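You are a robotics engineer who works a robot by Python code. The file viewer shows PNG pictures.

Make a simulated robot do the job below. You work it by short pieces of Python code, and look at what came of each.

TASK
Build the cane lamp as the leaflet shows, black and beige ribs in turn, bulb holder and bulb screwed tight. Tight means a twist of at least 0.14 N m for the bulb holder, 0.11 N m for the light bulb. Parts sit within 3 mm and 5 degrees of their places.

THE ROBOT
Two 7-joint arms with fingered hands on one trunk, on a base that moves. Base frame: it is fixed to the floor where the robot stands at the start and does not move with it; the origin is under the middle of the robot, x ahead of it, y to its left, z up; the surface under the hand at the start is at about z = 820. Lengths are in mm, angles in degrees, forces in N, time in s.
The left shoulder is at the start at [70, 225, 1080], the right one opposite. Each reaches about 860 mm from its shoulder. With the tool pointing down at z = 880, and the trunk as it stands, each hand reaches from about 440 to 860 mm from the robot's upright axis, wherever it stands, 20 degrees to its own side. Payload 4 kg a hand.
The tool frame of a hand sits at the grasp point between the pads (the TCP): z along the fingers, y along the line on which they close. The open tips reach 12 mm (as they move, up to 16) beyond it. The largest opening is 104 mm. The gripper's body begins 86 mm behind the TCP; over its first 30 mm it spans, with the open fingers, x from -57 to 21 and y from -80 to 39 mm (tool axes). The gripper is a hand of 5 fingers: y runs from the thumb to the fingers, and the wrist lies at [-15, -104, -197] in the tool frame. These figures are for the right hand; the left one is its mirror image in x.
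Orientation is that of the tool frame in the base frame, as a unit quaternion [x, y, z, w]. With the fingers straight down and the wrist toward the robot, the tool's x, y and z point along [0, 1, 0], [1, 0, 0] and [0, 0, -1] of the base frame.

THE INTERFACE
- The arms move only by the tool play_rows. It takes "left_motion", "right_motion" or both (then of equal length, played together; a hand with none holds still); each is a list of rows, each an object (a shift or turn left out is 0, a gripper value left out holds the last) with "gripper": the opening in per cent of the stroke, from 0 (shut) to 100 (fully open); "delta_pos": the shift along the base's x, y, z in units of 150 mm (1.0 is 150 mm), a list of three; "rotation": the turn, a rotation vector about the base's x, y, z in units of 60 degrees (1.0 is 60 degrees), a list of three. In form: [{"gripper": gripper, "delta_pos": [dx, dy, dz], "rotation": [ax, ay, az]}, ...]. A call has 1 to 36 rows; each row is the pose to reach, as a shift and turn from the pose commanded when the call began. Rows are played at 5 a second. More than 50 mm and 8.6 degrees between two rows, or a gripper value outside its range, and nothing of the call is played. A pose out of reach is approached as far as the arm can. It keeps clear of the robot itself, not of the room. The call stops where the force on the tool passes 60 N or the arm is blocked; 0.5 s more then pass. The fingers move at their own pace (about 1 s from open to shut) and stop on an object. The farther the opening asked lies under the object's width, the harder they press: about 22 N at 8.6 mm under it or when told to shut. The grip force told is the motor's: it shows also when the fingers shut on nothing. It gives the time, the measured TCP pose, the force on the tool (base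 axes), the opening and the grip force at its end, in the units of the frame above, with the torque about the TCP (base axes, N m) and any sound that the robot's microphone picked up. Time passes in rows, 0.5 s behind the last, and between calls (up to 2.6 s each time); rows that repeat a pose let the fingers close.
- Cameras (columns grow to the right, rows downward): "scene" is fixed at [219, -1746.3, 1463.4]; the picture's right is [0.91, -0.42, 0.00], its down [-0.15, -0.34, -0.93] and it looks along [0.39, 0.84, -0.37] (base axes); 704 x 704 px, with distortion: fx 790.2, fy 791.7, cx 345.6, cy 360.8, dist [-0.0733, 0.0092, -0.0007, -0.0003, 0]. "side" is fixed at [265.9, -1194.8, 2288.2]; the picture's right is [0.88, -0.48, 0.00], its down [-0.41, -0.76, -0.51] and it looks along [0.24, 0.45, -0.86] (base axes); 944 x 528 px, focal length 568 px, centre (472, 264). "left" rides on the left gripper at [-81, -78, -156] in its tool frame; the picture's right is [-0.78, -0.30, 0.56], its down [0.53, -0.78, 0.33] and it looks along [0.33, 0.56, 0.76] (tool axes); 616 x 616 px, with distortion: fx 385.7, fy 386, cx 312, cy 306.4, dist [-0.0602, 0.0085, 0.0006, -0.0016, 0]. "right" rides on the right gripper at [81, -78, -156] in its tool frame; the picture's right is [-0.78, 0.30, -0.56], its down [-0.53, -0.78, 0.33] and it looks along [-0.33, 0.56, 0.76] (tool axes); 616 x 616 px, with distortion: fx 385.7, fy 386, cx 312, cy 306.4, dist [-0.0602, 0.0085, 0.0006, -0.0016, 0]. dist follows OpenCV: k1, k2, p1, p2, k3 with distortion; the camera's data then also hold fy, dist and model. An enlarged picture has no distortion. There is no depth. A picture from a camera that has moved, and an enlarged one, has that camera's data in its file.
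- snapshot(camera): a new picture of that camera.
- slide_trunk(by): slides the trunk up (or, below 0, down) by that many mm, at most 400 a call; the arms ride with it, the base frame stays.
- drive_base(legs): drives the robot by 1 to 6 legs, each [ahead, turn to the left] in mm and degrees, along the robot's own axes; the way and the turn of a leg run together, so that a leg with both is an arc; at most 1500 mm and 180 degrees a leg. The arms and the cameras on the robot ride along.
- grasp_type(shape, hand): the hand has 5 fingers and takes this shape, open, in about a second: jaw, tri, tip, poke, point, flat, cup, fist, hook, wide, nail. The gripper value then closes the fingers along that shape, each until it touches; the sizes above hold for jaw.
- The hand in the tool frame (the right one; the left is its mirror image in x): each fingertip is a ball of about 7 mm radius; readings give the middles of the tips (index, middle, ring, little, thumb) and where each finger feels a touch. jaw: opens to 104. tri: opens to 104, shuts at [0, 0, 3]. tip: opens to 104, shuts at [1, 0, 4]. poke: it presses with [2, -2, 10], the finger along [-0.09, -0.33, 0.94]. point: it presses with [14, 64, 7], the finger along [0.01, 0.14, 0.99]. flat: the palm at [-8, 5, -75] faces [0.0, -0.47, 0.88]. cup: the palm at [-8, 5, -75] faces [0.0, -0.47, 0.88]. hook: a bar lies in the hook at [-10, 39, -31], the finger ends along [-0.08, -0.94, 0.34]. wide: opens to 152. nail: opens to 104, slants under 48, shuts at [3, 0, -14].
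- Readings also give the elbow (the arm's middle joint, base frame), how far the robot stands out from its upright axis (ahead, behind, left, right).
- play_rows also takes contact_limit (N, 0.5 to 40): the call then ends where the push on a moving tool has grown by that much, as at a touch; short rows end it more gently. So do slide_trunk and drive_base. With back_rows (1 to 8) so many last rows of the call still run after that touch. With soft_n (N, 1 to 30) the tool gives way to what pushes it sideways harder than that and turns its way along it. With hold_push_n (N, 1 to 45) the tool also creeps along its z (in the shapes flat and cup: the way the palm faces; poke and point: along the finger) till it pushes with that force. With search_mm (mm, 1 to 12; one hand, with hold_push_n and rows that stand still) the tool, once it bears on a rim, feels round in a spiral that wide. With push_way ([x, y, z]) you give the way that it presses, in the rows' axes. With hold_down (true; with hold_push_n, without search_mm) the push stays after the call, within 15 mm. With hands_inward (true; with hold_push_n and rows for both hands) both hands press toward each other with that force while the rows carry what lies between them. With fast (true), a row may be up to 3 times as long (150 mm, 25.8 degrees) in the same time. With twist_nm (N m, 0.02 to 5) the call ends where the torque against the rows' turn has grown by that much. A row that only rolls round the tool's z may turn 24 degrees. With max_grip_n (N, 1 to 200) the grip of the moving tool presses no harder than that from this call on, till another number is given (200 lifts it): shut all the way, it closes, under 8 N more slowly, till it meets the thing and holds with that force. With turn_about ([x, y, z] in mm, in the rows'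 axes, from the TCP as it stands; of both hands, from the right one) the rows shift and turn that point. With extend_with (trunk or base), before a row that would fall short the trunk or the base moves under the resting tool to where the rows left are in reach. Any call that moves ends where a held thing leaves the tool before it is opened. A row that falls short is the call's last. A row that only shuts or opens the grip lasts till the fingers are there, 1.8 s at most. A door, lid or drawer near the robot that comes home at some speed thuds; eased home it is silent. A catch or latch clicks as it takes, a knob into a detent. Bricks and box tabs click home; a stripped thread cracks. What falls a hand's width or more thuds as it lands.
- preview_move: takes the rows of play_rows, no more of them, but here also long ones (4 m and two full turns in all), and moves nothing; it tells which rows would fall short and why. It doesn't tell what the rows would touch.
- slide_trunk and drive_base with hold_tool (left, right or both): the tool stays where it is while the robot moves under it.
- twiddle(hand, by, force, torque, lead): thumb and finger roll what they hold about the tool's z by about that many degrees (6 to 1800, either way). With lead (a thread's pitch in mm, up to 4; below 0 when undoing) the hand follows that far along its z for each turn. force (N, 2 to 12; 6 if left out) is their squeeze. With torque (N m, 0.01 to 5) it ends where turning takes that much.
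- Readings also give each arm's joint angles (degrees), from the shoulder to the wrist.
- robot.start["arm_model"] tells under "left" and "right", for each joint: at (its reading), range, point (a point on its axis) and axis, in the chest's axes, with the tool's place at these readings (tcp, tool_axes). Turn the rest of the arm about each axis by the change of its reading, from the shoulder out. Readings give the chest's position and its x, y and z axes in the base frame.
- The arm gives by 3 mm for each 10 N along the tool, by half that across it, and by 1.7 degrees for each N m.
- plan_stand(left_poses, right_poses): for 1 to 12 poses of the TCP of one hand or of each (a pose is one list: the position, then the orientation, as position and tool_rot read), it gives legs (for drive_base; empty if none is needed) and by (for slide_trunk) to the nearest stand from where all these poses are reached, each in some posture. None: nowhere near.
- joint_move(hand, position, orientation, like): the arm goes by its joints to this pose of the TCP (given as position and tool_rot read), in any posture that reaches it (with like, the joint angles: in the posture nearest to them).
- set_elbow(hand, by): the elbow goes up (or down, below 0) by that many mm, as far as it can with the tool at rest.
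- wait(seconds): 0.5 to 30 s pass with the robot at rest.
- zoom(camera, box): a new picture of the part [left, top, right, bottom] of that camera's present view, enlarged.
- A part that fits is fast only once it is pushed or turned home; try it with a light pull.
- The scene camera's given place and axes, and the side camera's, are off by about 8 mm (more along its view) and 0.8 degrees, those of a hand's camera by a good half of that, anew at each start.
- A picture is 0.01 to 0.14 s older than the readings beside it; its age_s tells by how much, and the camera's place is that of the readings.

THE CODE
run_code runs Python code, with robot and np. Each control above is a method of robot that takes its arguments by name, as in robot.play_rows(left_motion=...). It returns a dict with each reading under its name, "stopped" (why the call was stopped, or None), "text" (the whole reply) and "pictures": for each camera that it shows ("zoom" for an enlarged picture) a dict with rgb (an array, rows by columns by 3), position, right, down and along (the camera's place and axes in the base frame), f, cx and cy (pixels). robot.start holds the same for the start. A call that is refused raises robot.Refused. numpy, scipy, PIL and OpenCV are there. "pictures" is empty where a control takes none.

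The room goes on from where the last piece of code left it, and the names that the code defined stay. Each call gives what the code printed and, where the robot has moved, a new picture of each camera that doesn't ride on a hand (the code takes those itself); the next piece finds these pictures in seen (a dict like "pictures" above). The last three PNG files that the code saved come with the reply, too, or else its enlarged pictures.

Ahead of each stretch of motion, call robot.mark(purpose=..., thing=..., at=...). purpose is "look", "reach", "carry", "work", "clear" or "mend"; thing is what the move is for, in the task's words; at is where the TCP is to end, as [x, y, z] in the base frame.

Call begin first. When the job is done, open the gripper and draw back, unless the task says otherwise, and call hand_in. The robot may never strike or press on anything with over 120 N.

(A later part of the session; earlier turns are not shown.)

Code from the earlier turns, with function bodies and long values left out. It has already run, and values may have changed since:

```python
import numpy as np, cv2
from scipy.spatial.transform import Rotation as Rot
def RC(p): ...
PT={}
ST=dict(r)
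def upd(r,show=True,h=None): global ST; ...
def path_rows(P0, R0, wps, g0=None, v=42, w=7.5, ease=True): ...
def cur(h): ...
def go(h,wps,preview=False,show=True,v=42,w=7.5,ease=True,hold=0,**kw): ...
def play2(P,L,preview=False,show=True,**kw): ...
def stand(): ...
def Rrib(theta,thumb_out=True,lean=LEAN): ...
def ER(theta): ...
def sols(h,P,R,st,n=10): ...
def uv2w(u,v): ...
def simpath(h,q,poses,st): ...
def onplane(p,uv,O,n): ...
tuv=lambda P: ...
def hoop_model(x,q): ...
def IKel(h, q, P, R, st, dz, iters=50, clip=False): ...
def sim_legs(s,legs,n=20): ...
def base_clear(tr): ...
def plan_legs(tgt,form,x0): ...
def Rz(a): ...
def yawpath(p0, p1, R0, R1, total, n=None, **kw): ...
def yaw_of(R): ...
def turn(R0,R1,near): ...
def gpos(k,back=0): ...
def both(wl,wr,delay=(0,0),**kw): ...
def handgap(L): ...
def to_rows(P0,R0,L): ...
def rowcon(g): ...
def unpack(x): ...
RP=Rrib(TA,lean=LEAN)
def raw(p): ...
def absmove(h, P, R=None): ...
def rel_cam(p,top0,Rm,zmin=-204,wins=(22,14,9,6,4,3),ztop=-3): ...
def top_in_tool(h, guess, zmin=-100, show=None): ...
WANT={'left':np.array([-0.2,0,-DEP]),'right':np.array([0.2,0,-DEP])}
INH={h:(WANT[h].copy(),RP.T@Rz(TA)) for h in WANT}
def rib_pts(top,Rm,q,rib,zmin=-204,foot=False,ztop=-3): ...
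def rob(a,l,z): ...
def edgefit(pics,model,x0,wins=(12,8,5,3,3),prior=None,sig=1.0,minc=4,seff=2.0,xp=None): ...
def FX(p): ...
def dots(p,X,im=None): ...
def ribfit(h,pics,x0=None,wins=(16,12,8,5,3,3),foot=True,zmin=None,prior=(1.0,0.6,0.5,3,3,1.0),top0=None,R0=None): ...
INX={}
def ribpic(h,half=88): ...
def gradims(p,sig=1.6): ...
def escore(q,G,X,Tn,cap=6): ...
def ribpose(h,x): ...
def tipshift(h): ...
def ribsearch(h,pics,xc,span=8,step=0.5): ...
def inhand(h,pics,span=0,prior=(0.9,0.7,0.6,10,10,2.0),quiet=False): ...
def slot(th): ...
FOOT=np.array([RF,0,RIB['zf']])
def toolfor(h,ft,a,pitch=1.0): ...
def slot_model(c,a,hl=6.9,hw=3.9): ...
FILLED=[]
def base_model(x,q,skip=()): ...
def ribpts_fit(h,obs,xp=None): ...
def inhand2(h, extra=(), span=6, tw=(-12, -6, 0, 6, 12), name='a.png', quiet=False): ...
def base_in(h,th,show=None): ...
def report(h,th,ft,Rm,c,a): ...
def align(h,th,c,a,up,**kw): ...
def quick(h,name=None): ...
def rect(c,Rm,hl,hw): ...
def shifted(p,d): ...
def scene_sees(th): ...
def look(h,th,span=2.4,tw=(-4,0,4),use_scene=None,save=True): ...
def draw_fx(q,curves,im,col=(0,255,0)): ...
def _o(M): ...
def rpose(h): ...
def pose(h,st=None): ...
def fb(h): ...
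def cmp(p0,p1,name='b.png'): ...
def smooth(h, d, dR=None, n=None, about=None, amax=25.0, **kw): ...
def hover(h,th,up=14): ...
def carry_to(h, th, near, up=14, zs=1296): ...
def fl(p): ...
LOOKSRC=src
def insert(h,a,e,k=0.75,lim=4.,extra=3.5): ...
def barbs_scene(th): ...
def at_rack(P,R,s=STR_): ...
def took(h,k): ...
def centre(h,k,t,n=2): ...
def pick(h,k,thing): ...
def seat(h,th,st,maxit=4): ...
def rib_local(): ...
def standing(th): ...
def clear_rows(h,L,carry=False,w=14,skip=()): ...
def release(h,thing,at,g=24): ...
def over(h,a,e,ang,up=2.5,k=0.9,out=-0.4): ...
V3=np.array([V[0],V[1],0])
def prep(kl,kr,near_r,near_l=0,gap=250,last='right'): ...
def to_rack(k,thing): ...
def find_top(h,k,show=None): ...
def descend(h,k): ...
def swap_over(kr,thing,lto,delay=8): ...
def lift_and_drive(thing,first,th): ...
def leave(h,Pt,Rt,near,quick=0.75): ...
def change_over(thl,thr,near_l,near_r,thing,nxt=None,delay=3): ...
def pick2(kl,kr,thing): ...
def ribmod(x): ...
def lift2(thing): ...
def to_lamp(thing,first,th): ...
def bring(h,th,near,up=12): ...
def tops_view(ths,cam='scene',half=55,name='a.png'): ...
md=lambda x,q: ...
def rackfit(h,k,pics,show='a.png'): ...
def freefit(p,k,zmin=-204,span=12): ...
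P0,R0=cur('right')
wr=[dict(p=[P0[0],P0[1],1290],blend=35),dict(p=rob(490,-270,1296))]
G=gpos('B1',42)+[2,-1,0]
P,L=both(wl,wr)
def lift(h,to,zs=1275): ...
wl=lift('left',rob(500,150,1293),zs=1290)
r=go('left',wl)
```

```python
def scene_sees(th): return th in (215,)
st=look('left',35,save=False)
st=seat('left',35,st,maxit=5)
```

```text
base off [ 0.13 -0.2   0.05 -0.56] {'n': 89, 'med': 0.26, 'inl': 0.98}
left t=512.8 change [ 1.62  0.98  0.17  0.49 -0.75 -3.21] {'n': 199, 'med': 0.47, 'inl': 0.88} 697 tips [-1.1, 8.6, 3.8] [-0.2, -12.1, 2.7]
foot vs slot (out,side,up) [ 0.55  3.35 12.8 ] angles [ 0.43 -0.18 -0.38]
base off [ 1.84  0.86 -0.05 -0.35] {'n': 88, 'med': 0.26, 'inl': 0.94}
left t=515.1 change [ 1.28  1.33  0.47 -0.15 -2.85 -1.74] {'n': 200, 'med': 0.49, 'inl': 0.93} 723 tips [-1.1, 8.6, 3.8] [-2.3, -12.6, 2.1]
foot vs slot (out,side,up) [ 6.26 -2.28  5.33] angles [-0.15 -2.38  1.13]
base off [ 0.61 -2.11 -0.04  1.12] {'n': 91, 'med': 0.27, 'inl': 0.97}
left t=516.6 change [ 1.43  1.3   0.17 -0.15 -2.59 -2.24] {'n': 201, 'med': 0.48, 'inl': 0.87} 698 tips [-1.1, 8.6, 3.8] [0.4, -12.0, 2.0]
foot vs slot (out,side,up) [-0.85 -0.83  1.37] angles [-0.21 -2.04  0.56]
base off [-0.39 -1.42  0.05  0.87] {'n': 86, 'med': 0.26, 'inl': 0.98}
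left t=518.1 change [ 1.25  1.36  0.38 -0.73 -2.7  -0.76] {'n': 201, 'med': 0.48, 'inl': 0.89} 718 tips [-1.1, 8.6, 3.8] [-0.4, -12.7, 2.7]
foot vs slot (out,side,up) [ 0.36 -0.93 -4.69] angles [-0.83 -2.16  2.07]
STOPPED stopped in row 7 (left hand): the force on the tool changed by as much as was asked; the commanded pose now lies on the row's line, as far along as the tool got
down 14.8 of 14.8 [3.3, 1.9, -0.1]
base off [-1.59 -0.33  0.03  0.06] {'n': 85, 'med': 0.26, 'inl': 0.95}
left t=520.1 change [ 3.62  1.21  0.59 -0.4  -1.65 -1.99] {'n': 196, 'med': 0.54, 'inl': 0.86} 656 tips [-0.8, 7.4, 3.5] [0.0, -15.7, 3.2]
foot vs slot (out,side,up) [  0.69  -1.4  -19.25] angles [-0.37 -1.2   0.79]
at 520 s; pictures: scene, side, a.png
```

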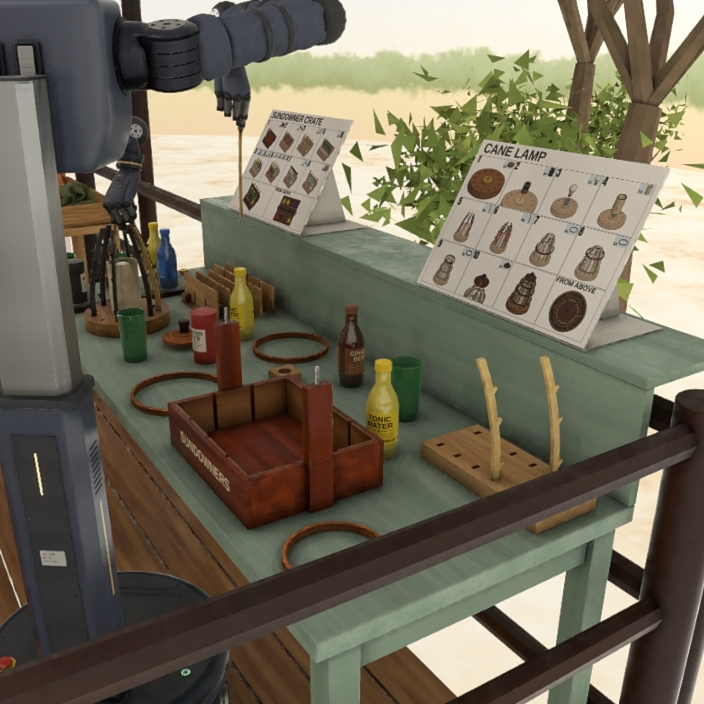

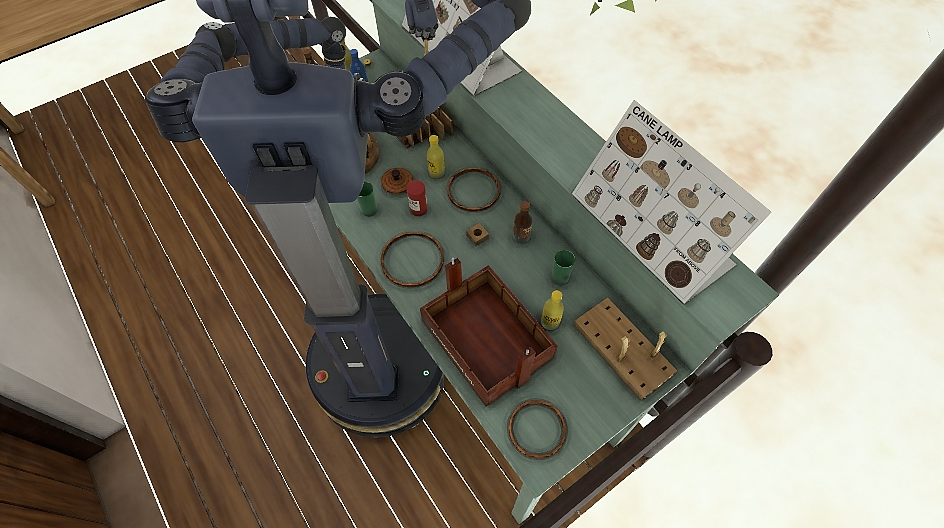

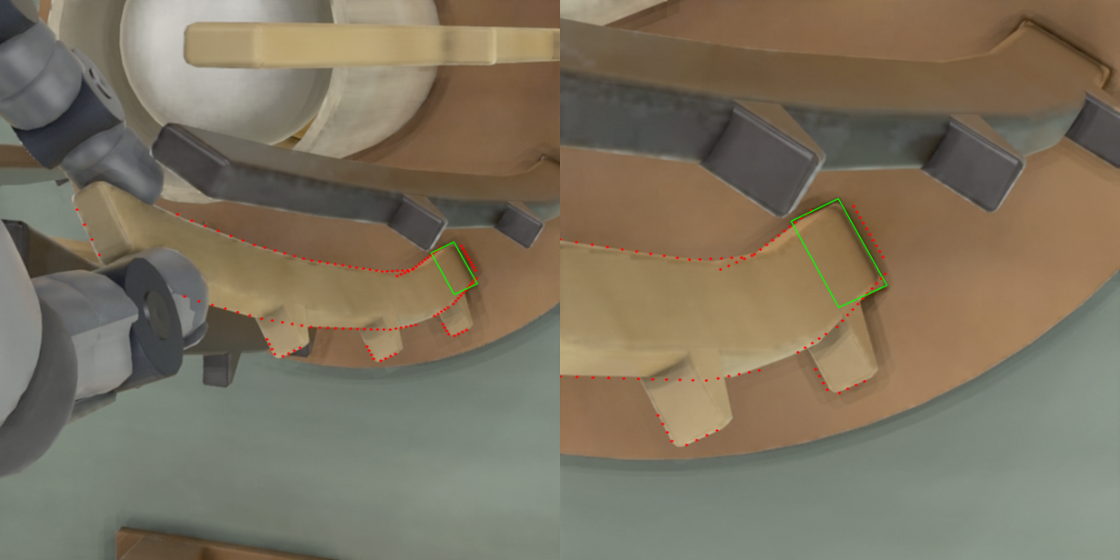

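```python
def seat(h,th,st,maxit=4):
    c,a,e,ang=st
    for i in range(maxit):
        ok=abs(e[1])<0.85 and -1.7<e[0]<0.8 and abs(ang[2])<5 and e[2]<4.6
        if ok:
            d=Rz(a)@np.array([0.6*(-0.4-e[0]),-0.6*e[1],-(max(e[2],0)+5)])
            r=smooth(h,d,n=6,contact_limit=3); c,a,e,ang=look(h,th)
            if e[2]<-1.2 and abs(e[0])<1.6 and abs(e[1])<1.6 and not r['stopped']: return floor_it(h,th,(c,a,e,ang))
            print('NOT IN'); return c,a,e,ang
        over(h,a,e,ang,up=2.0,k=0.75 if np.hypot(e[0],e[1])<3 else 0.92); c,a,e,ang=look(h,th)
    print('NOT CENTRED'); return c,a,e,ang
def floor_it(h,th,st):
    c,a,e,ang=st; z0=pose(h)[0][2]; want=19.5+e[2]
    d=Rz(a)@np.array([np.clip(-(ang[1]+0.7)*3.2,-5,5),np.clip(ang[0]*1.8,-3,3),-(want+2.2)])
    r=smooth(h,d,n=7,contact_limit=4); print('down',round(z0-pose(h)[0][2],1),'of',round(want,1),r[h+'_wrist_force'])
    return look(h,th)
FILLED.append(35)
st=change_over(35,215,46,134,'beige rib',delay=2)
```

```text
gap 111 (np.float64(12.5), 1000000000.0) (np.float64(13.0), np.float64(17.0))
27 rows; every row is in reach
left fingertips at the last pose, as now bent (base frame): [[227.0, 259.0, 1167.0], [234.0, 243.0, 1228.0], [250.0, 240.0, 1235.0], [262.0, 237.0, 1240.0], [231.0, 279.0, 1175.0]]
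right fingertips at the last pose, as now bent (base frame): [[484.0, 135.0, 1083.0], [499.0, 133.0, 1146.0], [509.0, 120.0, 1153.0], [515.0, 110.0, 1159.0], [468.0, 123.0, 1091.0]]
opened 27.2 [-0.1, -0.1, -0.6] [533.8, 170.9, 1055.4] [-0.3, 19.8, 4.0] [0.0, -20.8, 3.3]
None
right t=527.4 change [ 1.89 -2.24  0.13 -0.82 -1.51  1.38] {'n': 116, 'med': 0.51, 'inl': 0.92} 617 foot [438.55 108.04 865.28] tips [1.9, 9.5, 3.4] [1.0, -12.9, 3.7]
base off [-0.72  0.64 -0.05 -2.55] {'n': 77, 'med': 0.26, 'inl': 0.92}
right t=527.4 change [ 2.   -1.84 -1.02 -0.92 -1.51  1.65] {'n': 268, 'med': 0.56, 'inl': 0.85} 959 tips [1.9, 9.5, 3.4] [1.0, -12.9, 3.7]
foot vs slot (out,side,up) [ 3.79 -2.12 12.73] angles [-0.59 -0.39  0.54]
at 527 s; pictures: scene, side, a.png
```

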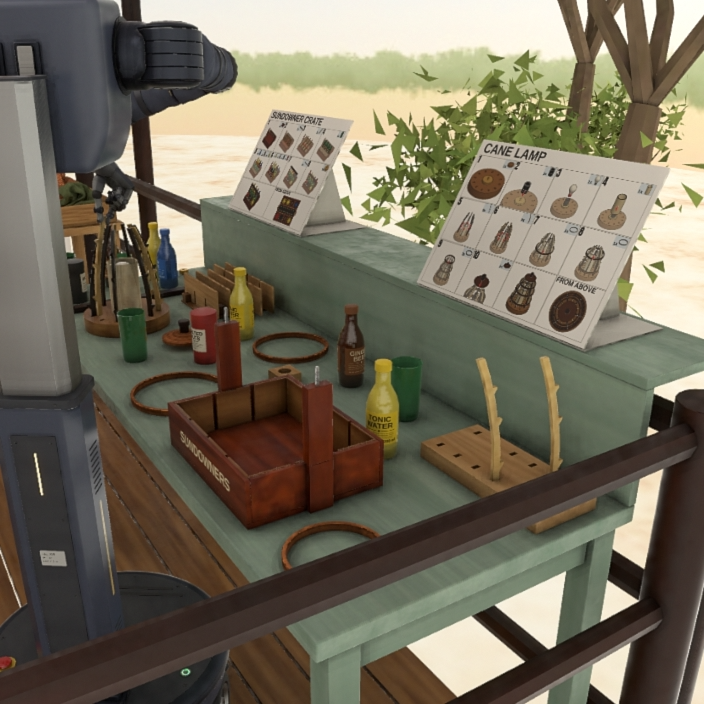

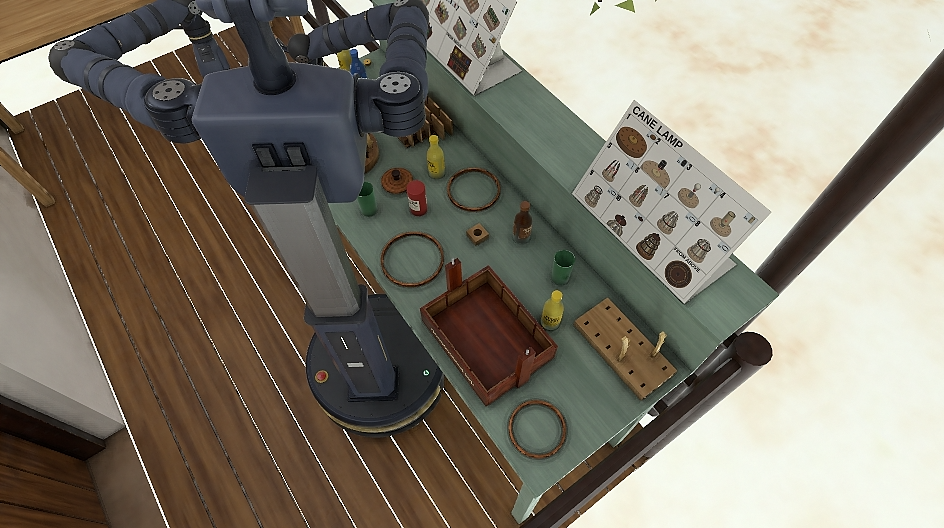

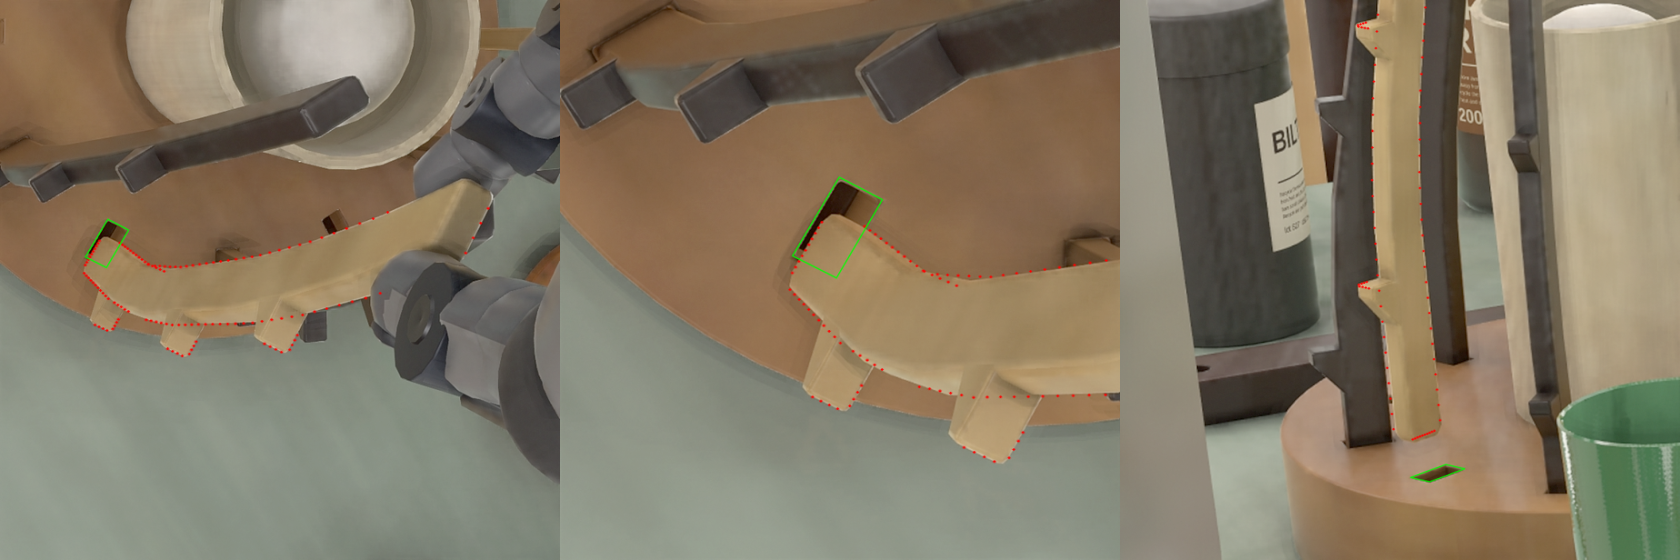

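```python
def scene_sees(th): return False
st=seat('right',215,st,maxit=5)
```

```text
base off [-0.45 -0.12 -0.03 -0.97] {'n': 78, 'med': 0.25, 'inl': 0.95}
right t=529.2 change [ 2.09 -1.36 -1.4   0.4  -0.97  0.24] {'n': 195, 'med': 0.47, 'inl': 0.87} 700 tips [1.0, 9.2, 4.5] [1.0, -12.9, 3.7]
foot vs slot (out,side,up) [-3.6   3.42  2.85] angles [ 0.77  0.22 -0.99]
base off [-1.02 -0.45 -0.03 -1.46] {'n': 73, 'med': 0.26, 'inl': 0.95}
right t=530.5 change [ 2.16 -1.22 -1.97  0.3  -1.04  0.47] {'n': 199, 'med': 0.46, 'inl': 0.86} 715 tips [1.0, 9.2, 4.5] [1.0, -12.9, 3.7]
foot vs slot (out,side,up) [-0.95  1.24  1.85] angles [ 0.6   0.07 -0.79]
base off [-0.74 -0.08 -0.01 -0.84] {'n': 68, 'med': 0.25, 'inl': 0.94}
right t=531.3 change [ 2.23 -1.19 -2.38  0.19 -0.94  0.58] {'n': 199, 'med': 0.46, 'inl': 0.88} 730 tips [1.0, 7.7, 4.0] [1.0, -12.9, 3.7]
foot vs slot (out,side,up) [-0.25 -0.34  0.97] angles [ 0.59  0.18 -0.65]
STOPPED stopped in row 4 (right hand): the force on the tool changed by as much as was asked; the commanded pose now lies on the row's line, as far along as the tool got
base off [-0.36  1.11  0.04 -0.55] {'n': 69, 'med': 0.28, 'inl': 0.91}
right t=532.7 change [ 2.8  -0.57 -2.94 -0.76  1.88  3.6 ] {'n': 198, 'med': 0.46, 'inl': 0.88} 721 tips [1.0, 7.7, 4.0] [-0.6, -13.8, 3.1]
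foot vs slot (out,side,up) [-11.14  -1.83  -1.02] angles [-0.38  3.01  2.35]
NOT IN
at 533 s; pictures: scene, side, a.png
```

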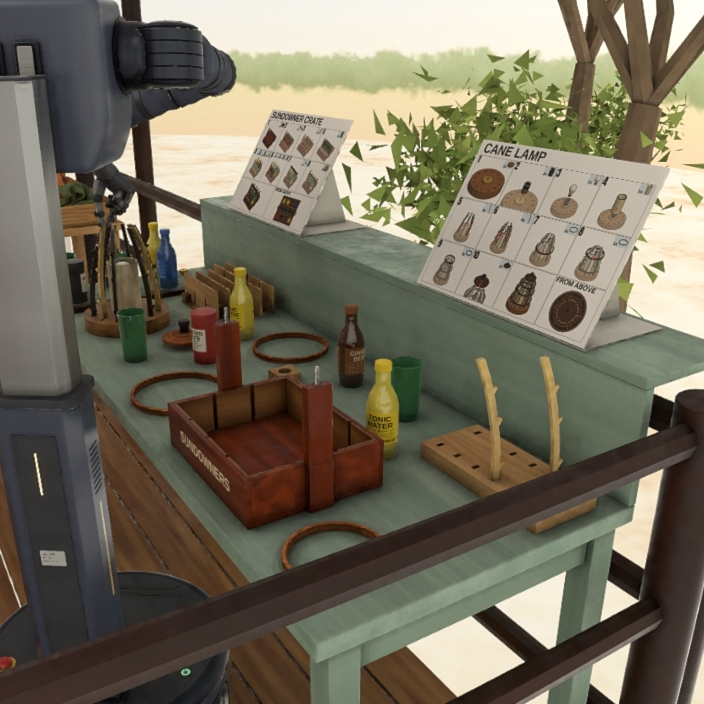

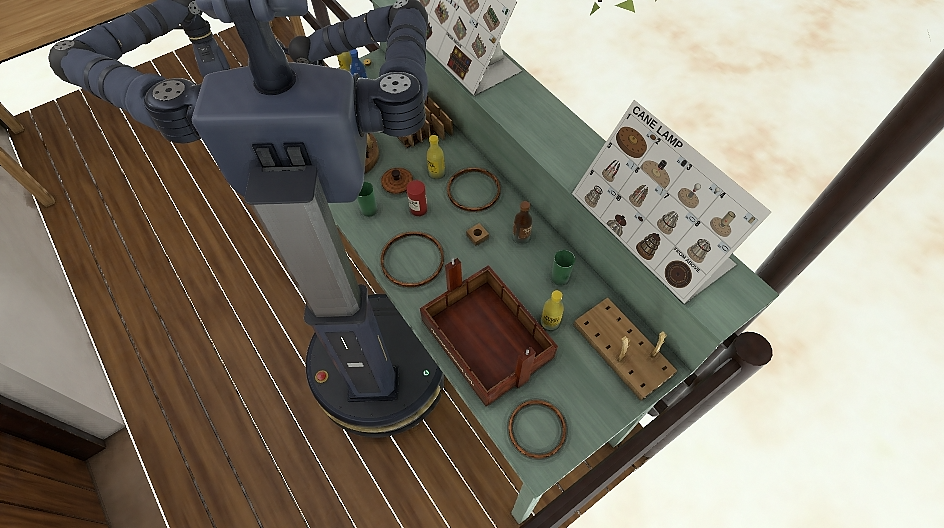

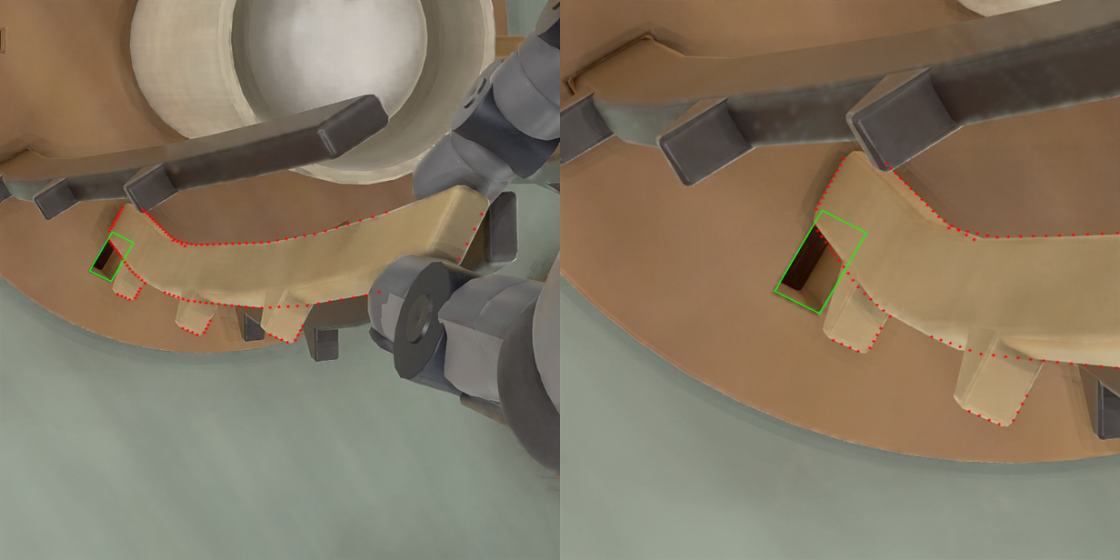

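```python
INX['right'][2]=-1.0
st=look('right',215,use_scene=True); print(ST['right_wrist_force'],ST['right_touch'],ST['right_grasp_force'],ST['right_grip_width'])
```

```text
base off [-0.37  1.1   0.03 -0.56] {'n': 69, 'med': 0.43, 'inl': 0.91}
right t=532.7 change [ 2.52 -1.15 -0.53 -0.62  1.86  3.09] {'n': 272, 'med': 0.54, 'inl': 0.89} 966 tips [1.0, 7.7, 4.0] [-0.6, -13.8, 3.1]
foot vs slot (out,side,up) [-11.27  -2.2    1.42] angles [-0.24  2.98  1.85]
[-0.6, 0.7, 1.2] [[1.2, 2.5, 4.2], None, None, None, [-0.5, -8.6, 3.0]] 6.9 6.2
at 533 s; pictures: a.png
```

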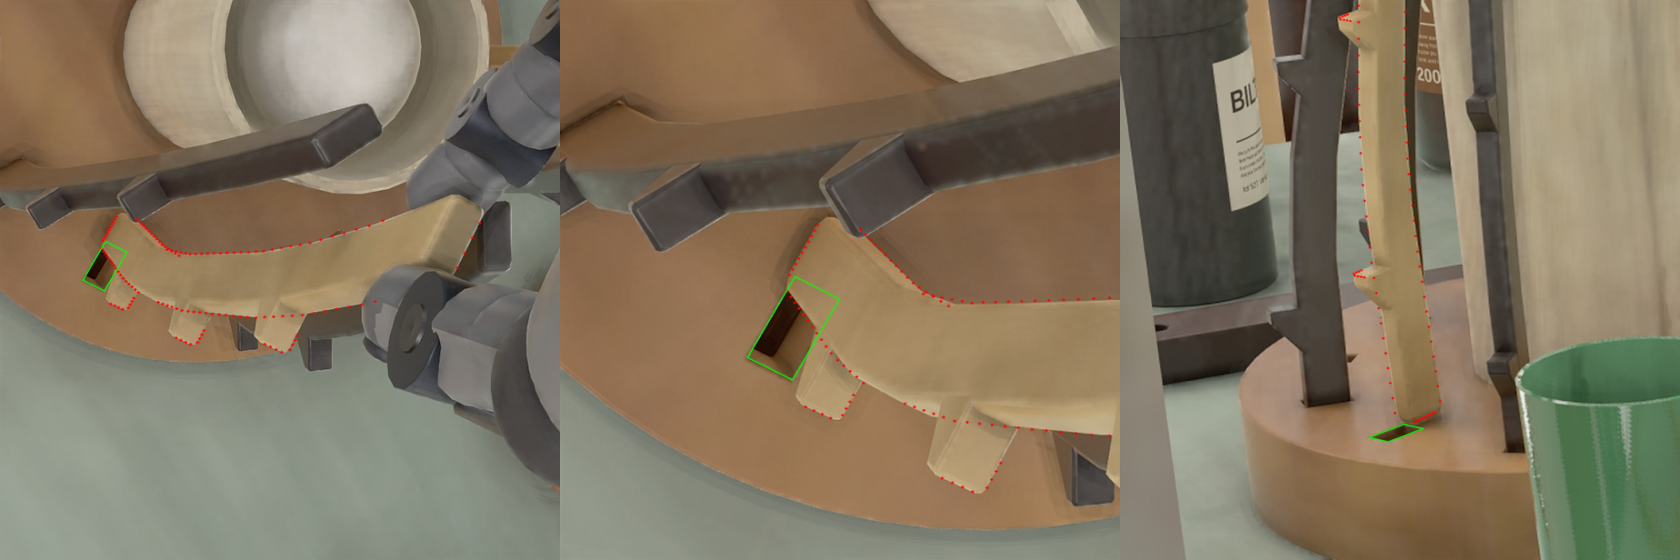

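```python
Pt,Rt=hover('right',215,-22); print(clear_rows('right',[(Pt,Rt,None)],True,w=10),clear_rows('right',[(Pt,Rt,None)],True,w=24))
robot.mark(purpose='mend',thing='beige rib',at=fl(hover('right',215,2)[0]))
c,a,e,ang=st; P,R=pose('right'); ft=R@(INH['right'][0]+INH['right'][1]@FOOT)
smooth('right',Rz(a)@np.array([-0.95*e[0]-0.4,-0.9*e[1],1.0]),dR=Rot.from_rotvec(np.radians(Rz(a)@[0,-3.0,0])).as_matrix(),about=ft,n=9)
ZFIX={'right':-0.8}
src=LOOKSRC.replace("xp[2]=INX[h][2]","xp[2]=ZFIX.get(h,0.)").replace("2.0 if len(pics)>2 else 1.2","2.0 if len(pics)>2 else 0.7"); exec(src)
st=look('right',215)
```

```text
(np.float64(5.6), np.float64(11.7)) (np.float64(9.1), np.float64(11.7))
base off [-0.11 -0.6  -0.06  0.4 ] {'n': 82, 'med': 0.26, 'inl': 0.94}
right t=534.8 change [ 1.96 -0.94 -1.27 -0.36  0.76  2.84] {'n': 199, 'med': 0.5, 'inl': 0.86} 717 tips [0.8, 8.7, 3.7] [-0.2, -13.1, 3.0]
foot vs slot (out,side,up) [2.69 2.94 3.36] angles [ 0.42 -0.95  1.79]
at 535 s; pictures: scene, side, a.png
```

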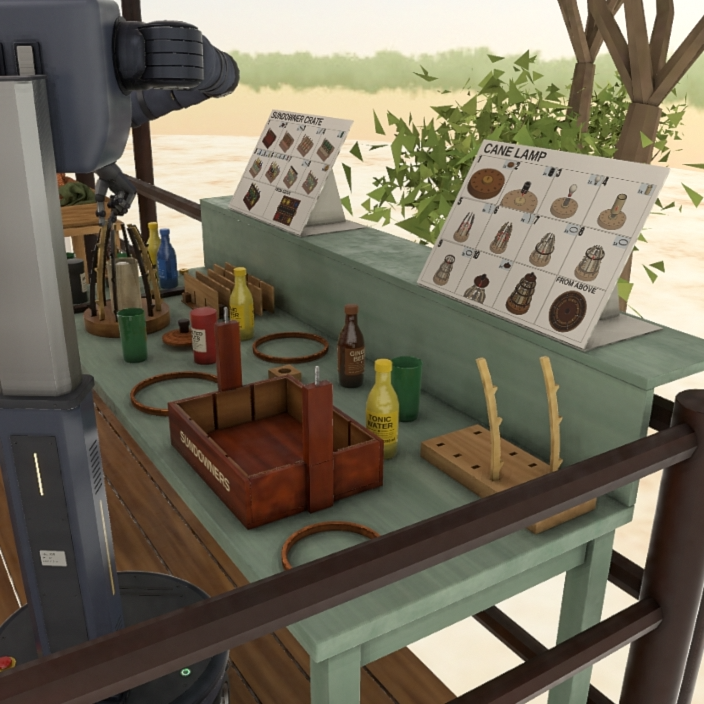

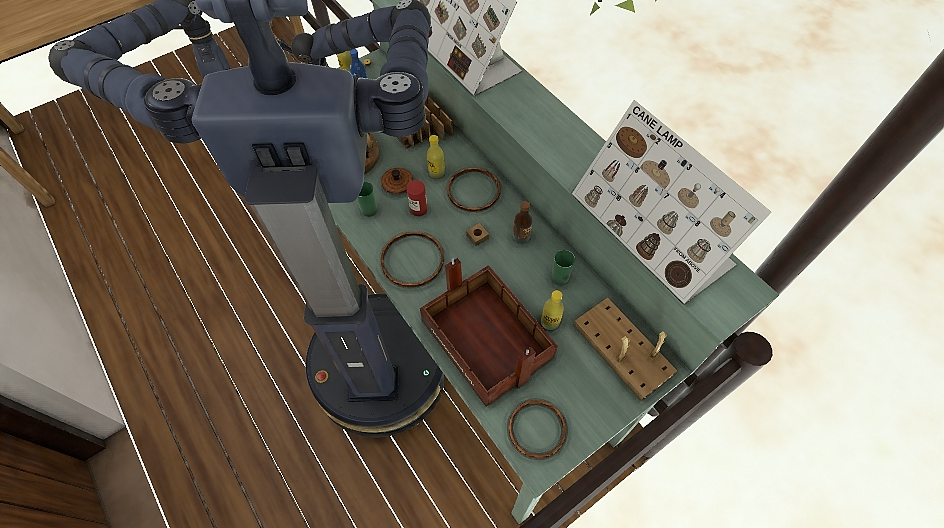

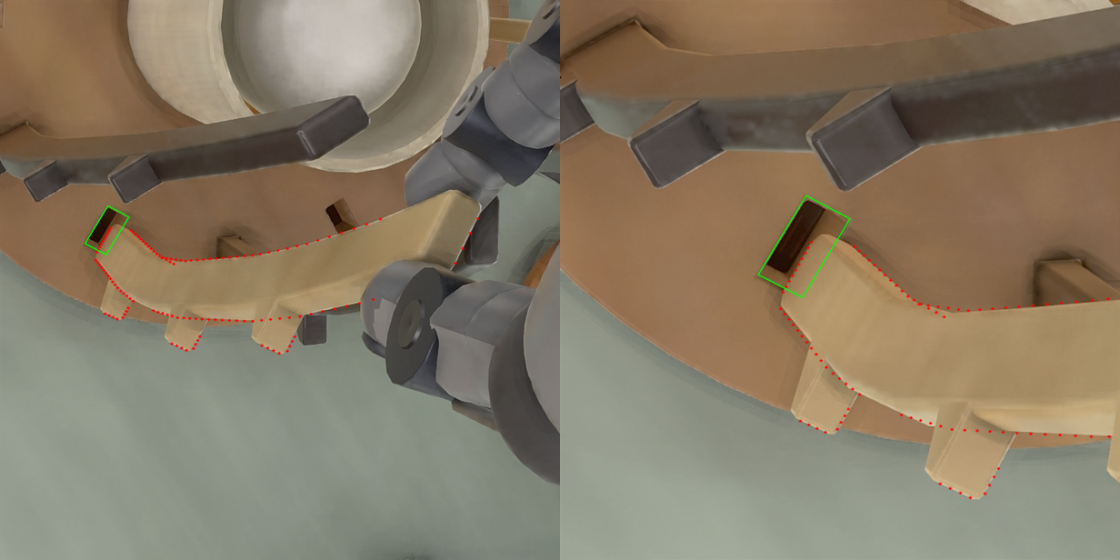

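```python
robot.mark(purpose='carry',thing='beige rib',at=fl(hover('right',215,-19.5)[0]))
st=seat('right',215,st,maxit=5)
```

```text
base off [-0.87  1.07 -0.   -1.16] {'n': 76, 'med': 0.22, 'inl': 0.95}
right t=535.9 change [ 1.97 -0.92 -1.35 -0.35  0.73  2.84] {'n': 200, 'med': 0.5, 'inl': 0.88} 713 tips [0.8, 8.7, 3.7] [-0.2, -13.1, 3.0]
foot vs slot (out,side,up) [-0.04  1.27  2.19] angles [ 0.35 -1.01  1.71]
base off [-1.14  0.62 -0.01 -0.46] {'n': 79, 'med': 0.26, 'inl': 0.87}
right t=536.7 change [ 1.98 -0.93 -1.32 -0.07  0.77  2.98] {'n': 200, 'med': 0.51, 'inl': 0.86} 713 tips [0.8, 8.7, 3.7] [-0.2, -13.1, 3.0]
foot vs slot (out,side,up) [-0.13  1.31  1.44] angles [ 0.6  -0.97  1.9 ]
base off [-0.41  1.46 -0.02 -0.83] {'n': 78, 'med': 0.25, 'inl': 0.94}
right t=537.4 change [ 1.97 -0.98 -1.38 -0.31  0.69  2.92] {'n': 201, 'med': 0.53, 'inl': 0.87} 717 tips [0.8, 8.7, 3.7] [-0.2, -13.1, 3.0]
foot vs slot (out,side,up) [-0.48 -0.73  2.07] angles [ 0.4  -0.9   1.77]
base off [ 0.84 -0.94 -0.03 -1.33] {'n': 77, 'med': 0.27, 'inl': 0.88}
right t=538.8 change [ 1.87 -0.93 -1.32  0.09  0.49  1.61] {'n': 202, 'med': 0.49, 'inl': 0.89} 743 tips [0.8, 8.7, 3.7] [-0.2, -13.1, 3.0]
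foot vs slot (out,side,up) [ 0.19  0.58 -4.86] angles [ 0.89 -1.17  0.46]
STOPPED stopped in row 7 (right hand): the force on the tool changed by as much as was asked; the commanded pose now lies on the row's line, as far along as the tool got
down 13.6 of 14.6 [-0.6, -0.3, 0.9]
base off [ 0.81 -0.2  -0.03 -0.84] {'n': 71, 'med': 0.24, 'inl': 0.89}
right t=541.0 change [ 1.25 -0.78 -1.15  0.98  0.52 -1.77] {'n': 191, 'med': 0.77, 'inl': 0.79} 646 tips [0.8, 8.7, 3.7] [-0.2, -13.1, 3.0]
foot vs slot (out,side,up) [  0.96   2.41 -18.8 ] angles [ 1.71 -1.07 -2.92]
at 541 s; pictures: scene, side, a.png
```

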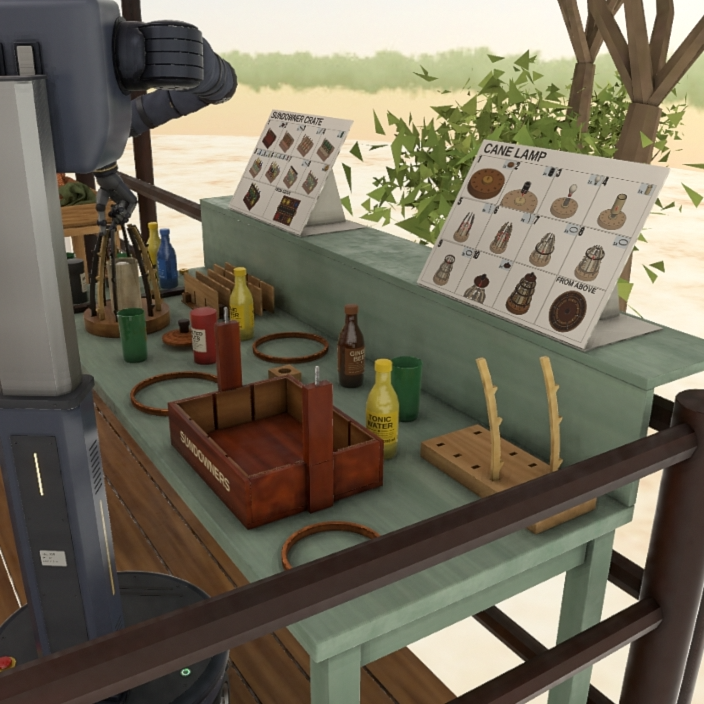

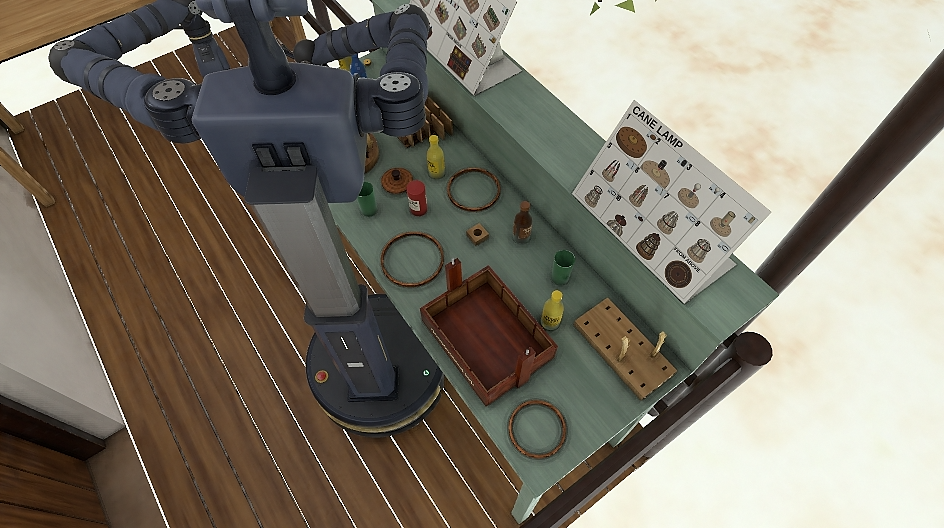

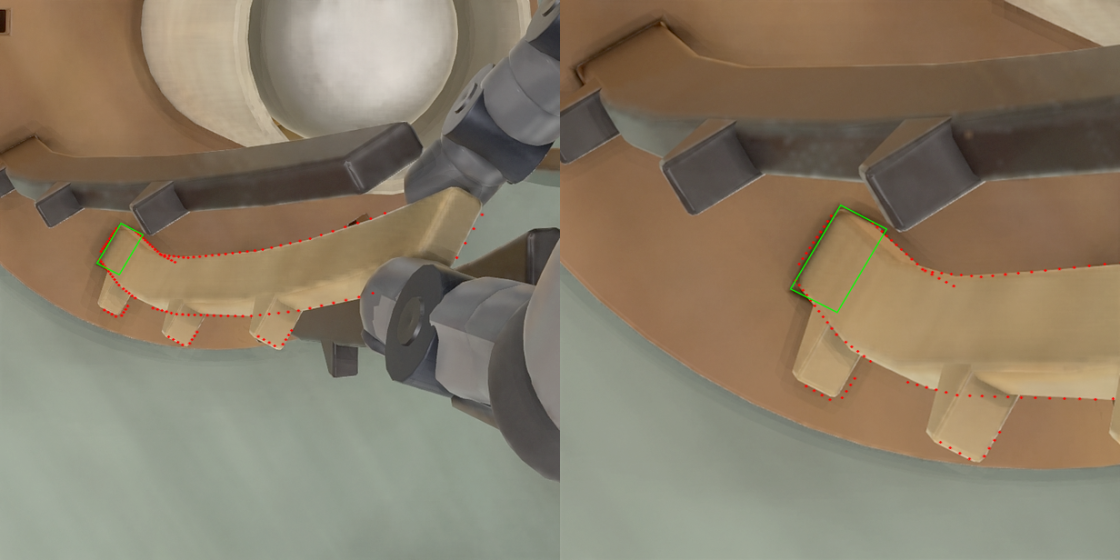

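```python
FILLED.append(215); ZFIX={}
Plt,Rlt=at_rack(gpos('F3',70)+190*V3,RP); Prt,Rrt=at_rack(gpos('B4',70),RP)
wr=leave('right',Prt,Rrt,-134); P0,R0=cur('left'); wl=yawpath(P0,Plt,R0,Rlt,turn(R0,Rlt,0))
nr=len(path_rows(*cur('right'),wr)); nl=len(path_rows(*cur('left'),wl))
P,L=both(wl,wr,delay=(nr-nl,0)); print('gap',handgap(L),clear_rows('left',L['left'],w=25),clear_rows('right',L['right'],w=25,skip=(215,))); r=play2(P,L,preview=True)
if 'every row' in r['text'] and handgap(L)>50:
    release('right','beige rib',Prt,24); r=play2(P,L,show=False); print(r['stopped']); tops_view(FILLED)
```

```text
gap 119 (np.float64(44.5), 1000000000.0) (np.float64(11.1), 1000000000.0)
21 rows; every row is in reach
left fingertips at the last pose, as now bent (base frame): [[435.0, 135.0, 1104.0], [443.0, 137.0, 1161.0], [460.0, 134.0, 1169.0], [471.0, 131.0, 1175.0], [440.0, 172.0, 1120.0]]
right fingertips at the last pose, as now bent (base frame): [[681.0, 191.0, 1105.0], [669.0, 178.0, 1168.0], [652.0, 179.0, 1175.0], [641.0, 181.0, 1180.0], [682.0, 211.0, 1115.0]]
opened 23.1 [0.6, 0.0, 0.7] [481.0, 134.0, 1057.9] [0.6, 19.9, 4.3] [-0.2, -21.2, 3.0]
None
at 547 s; pictures: scene, side, a.png
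```

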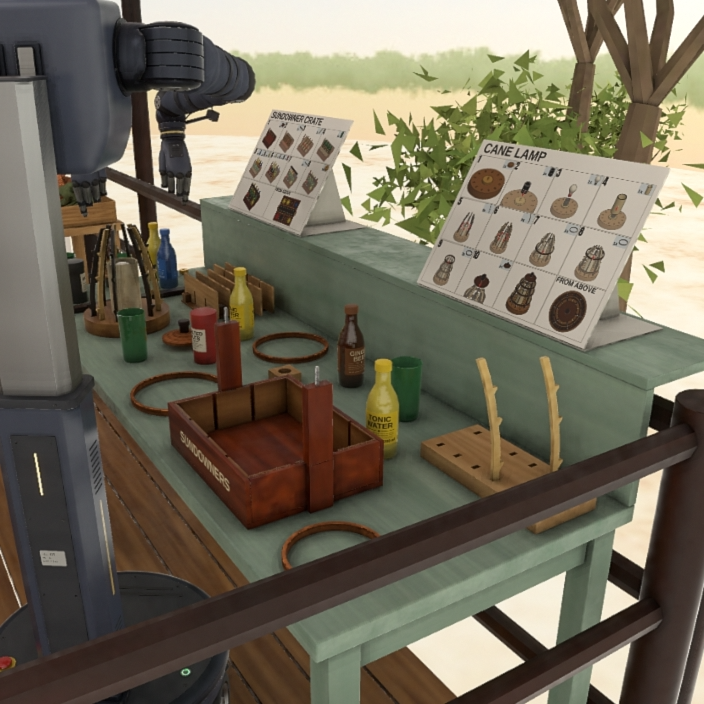

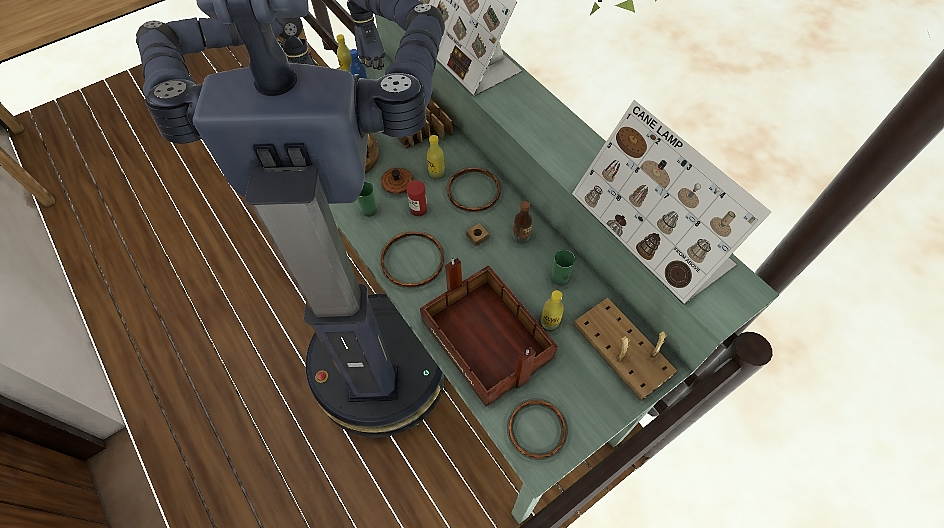

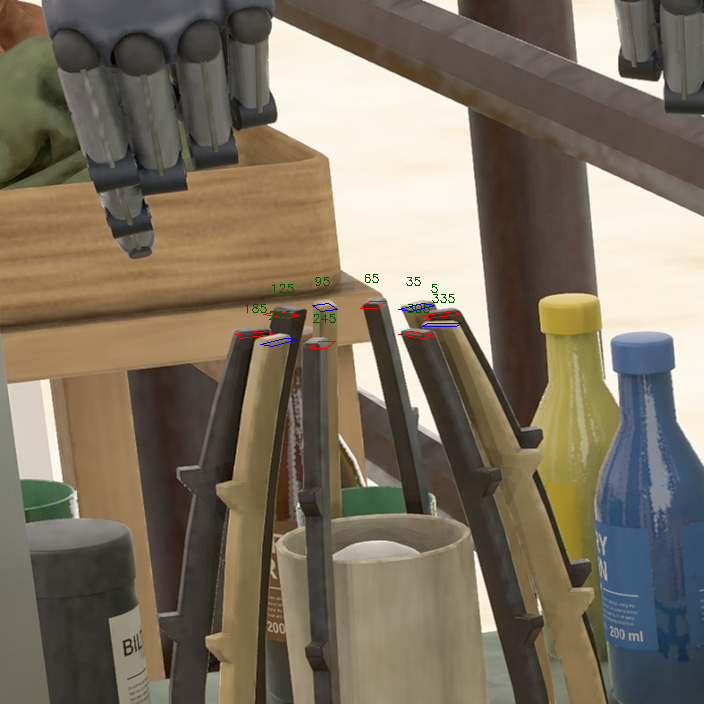

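```python
def descend(h,k):
    top=find_top(h,k,show='b.png'); G=top-RP@WANT[h]+1.5*RP[:,2]; off=(pose(h)[0]-G)@RP; w=[]
    if np.hypot(off[0],off[1])>5: w=[dict(absmove(h,G-36*RP[:,2],RP),v=26,blend=10)]
    go(h,w+[dict(absmove(h,G,RP),v=15)],show=False)
    return top_in_tool(h,PT[k],show='a.png')
r=to_rack('B4','beige rib'); print(pose('right')[0]-gpos('B4',70))
if not r['stopped']: ok=pick('right','B4','beige rib')
```

```text
[[-461.4, 41.6], [60.0, -116.1]] err [-0.  0.] clear (51, 65)
None (308.4, -708.5, -13.0, 1445.1)
[ -2.42 -11.82   2.25]
right B4 top off [ 0.56 -0.85 -0.18 -0.06] {'n': 110, 'med': 0.5, 'inl': 0.92}
right top in tool [ 0.08  0.42 -8.55] {'n': 97, 'med': 0.5, 'inl': 0.85}
right top in tool [-0.41 -0.78 -8.22] {'n': 84, 'med': 0.57, 'inl': 0.79}
tips [0.9, 9.1, 4.1] [0.1, -13.0, 3.5] width 6.2 force 6.8 [[1.1, 5.7, 4.1], None, None, None, [0.4, -8.1, 3.2]]
at 559 s; pictures: scene, side, b.png, a.png
```

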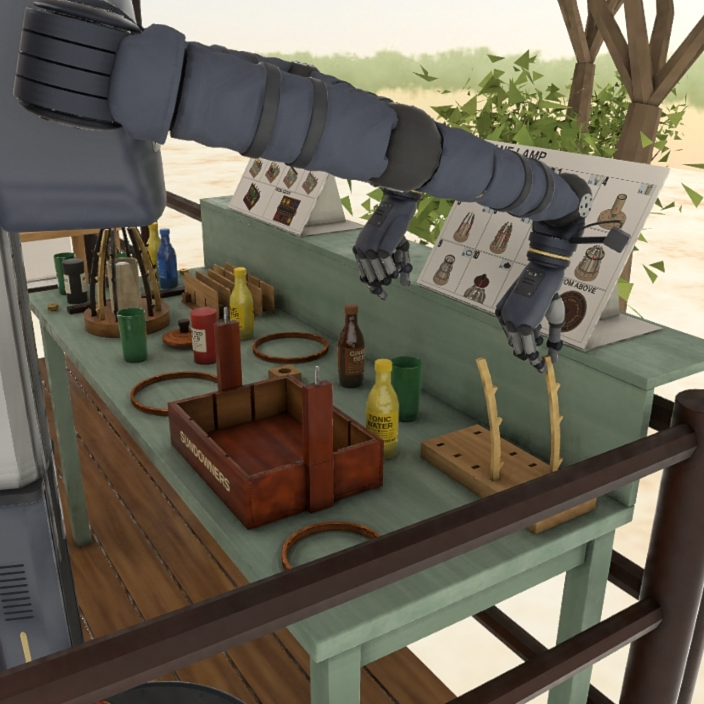

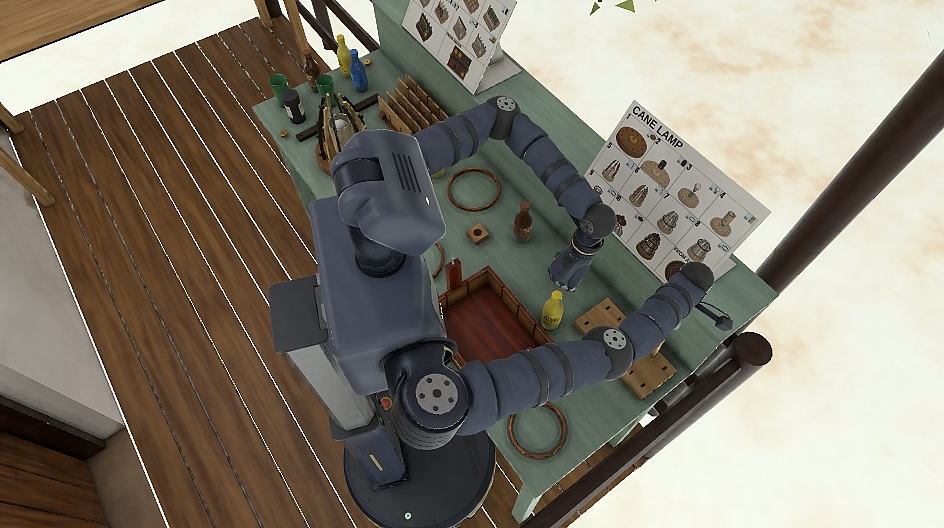

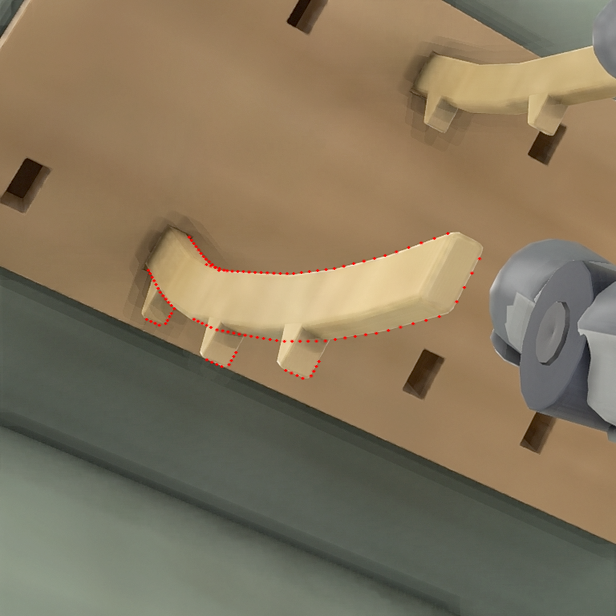

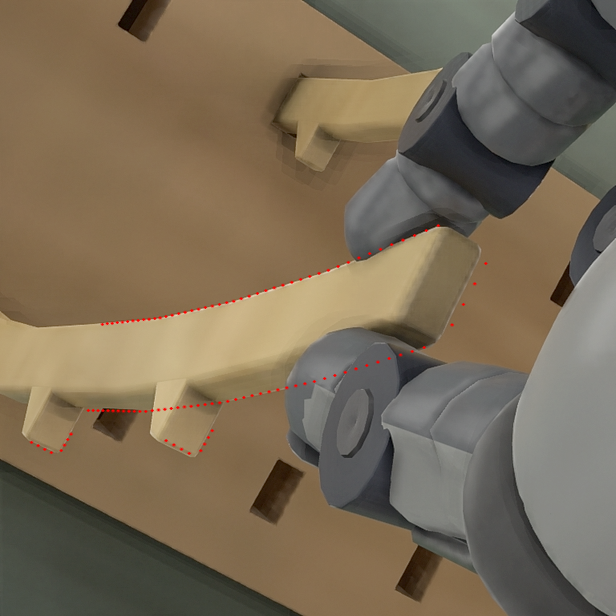

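```python
wr=lift('right',rob(490,-270,1296),zs=1290); wl=[dict(absmove('left',gpos('F3',55),RP),g=24)]
nr=len(path_rows(*cur('right'),wr)); nl=len(path_rows(*cur('left'),wl))
P,L=both(wl,wr,delay=(nr-nl-1,0)); g_=handgap(L); print('gap',g_); r=play2(P,L,preview=True); ok=False
if 'every row' in r['text'] and g_>60:
    robot.mark(purpose='carry',thing='beige rib',at=fl(wr[-1]['p']))
    r=play2(P,L,show=False); print(r['stopped']); inhand2('right',name='c.png')
    if not r['stopped']: ok=pick('left','F3','beige rib')
```

```text
gap 80
19 rows; every row is in reach
left fingertips at the last pose, as now bent (base frame): [[789.0, -901.0, 1088.0], [792.0, -909.0, 1146.0], [794.0, -926.0, 1153.0], [794.0, -937.0, 1160.0], [826.0, -897.0, 1105.0]]
right fingertips at the last pose, as now bent (base frame): [[720.0, -1083.0, 1292.0], [708.0, -1075.0, 1349.0], [706.0, -1059.0, 1358.0], [703.0, -1048.0, 1364.0], [739.0, -1080.0, 1301.0]]
None
right t=564.0 change [ 1.31 -0.89  0.14 -0.52 -0.02  2.61] {'n': 119, 'med': 0.5, 'inl': 0.95} 654 foot [  771.69 -1076.05  1080.49] tips [0.9, 9.1, 4.1] [0.1, -13.0, 3.5]
left F3 top off [ 0.46 -2.06  0.07 -0.04] {'n': 99, 'med': 0.27, 'inl': 0.83}
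left top in tool [-1.37 -0.14 -8.61] {'n': 94, 'med': 0.24, 'inl': 0.83}
left top in tool [-1.2  -1.73 -7.83] {'n': 83, 'med': 0.77, 'inl': 0.8}
tips [-1.4, 8.9, 3.7] [-0.3, -13.2, 3.0] width 6.2 force 6.9 [[-0.6, 3.8, 4.2], None, None, None, [-0.9, -8.4, 4.2]]
at 567 s; pictures: scene, side, c.png, b.png, a.png
```

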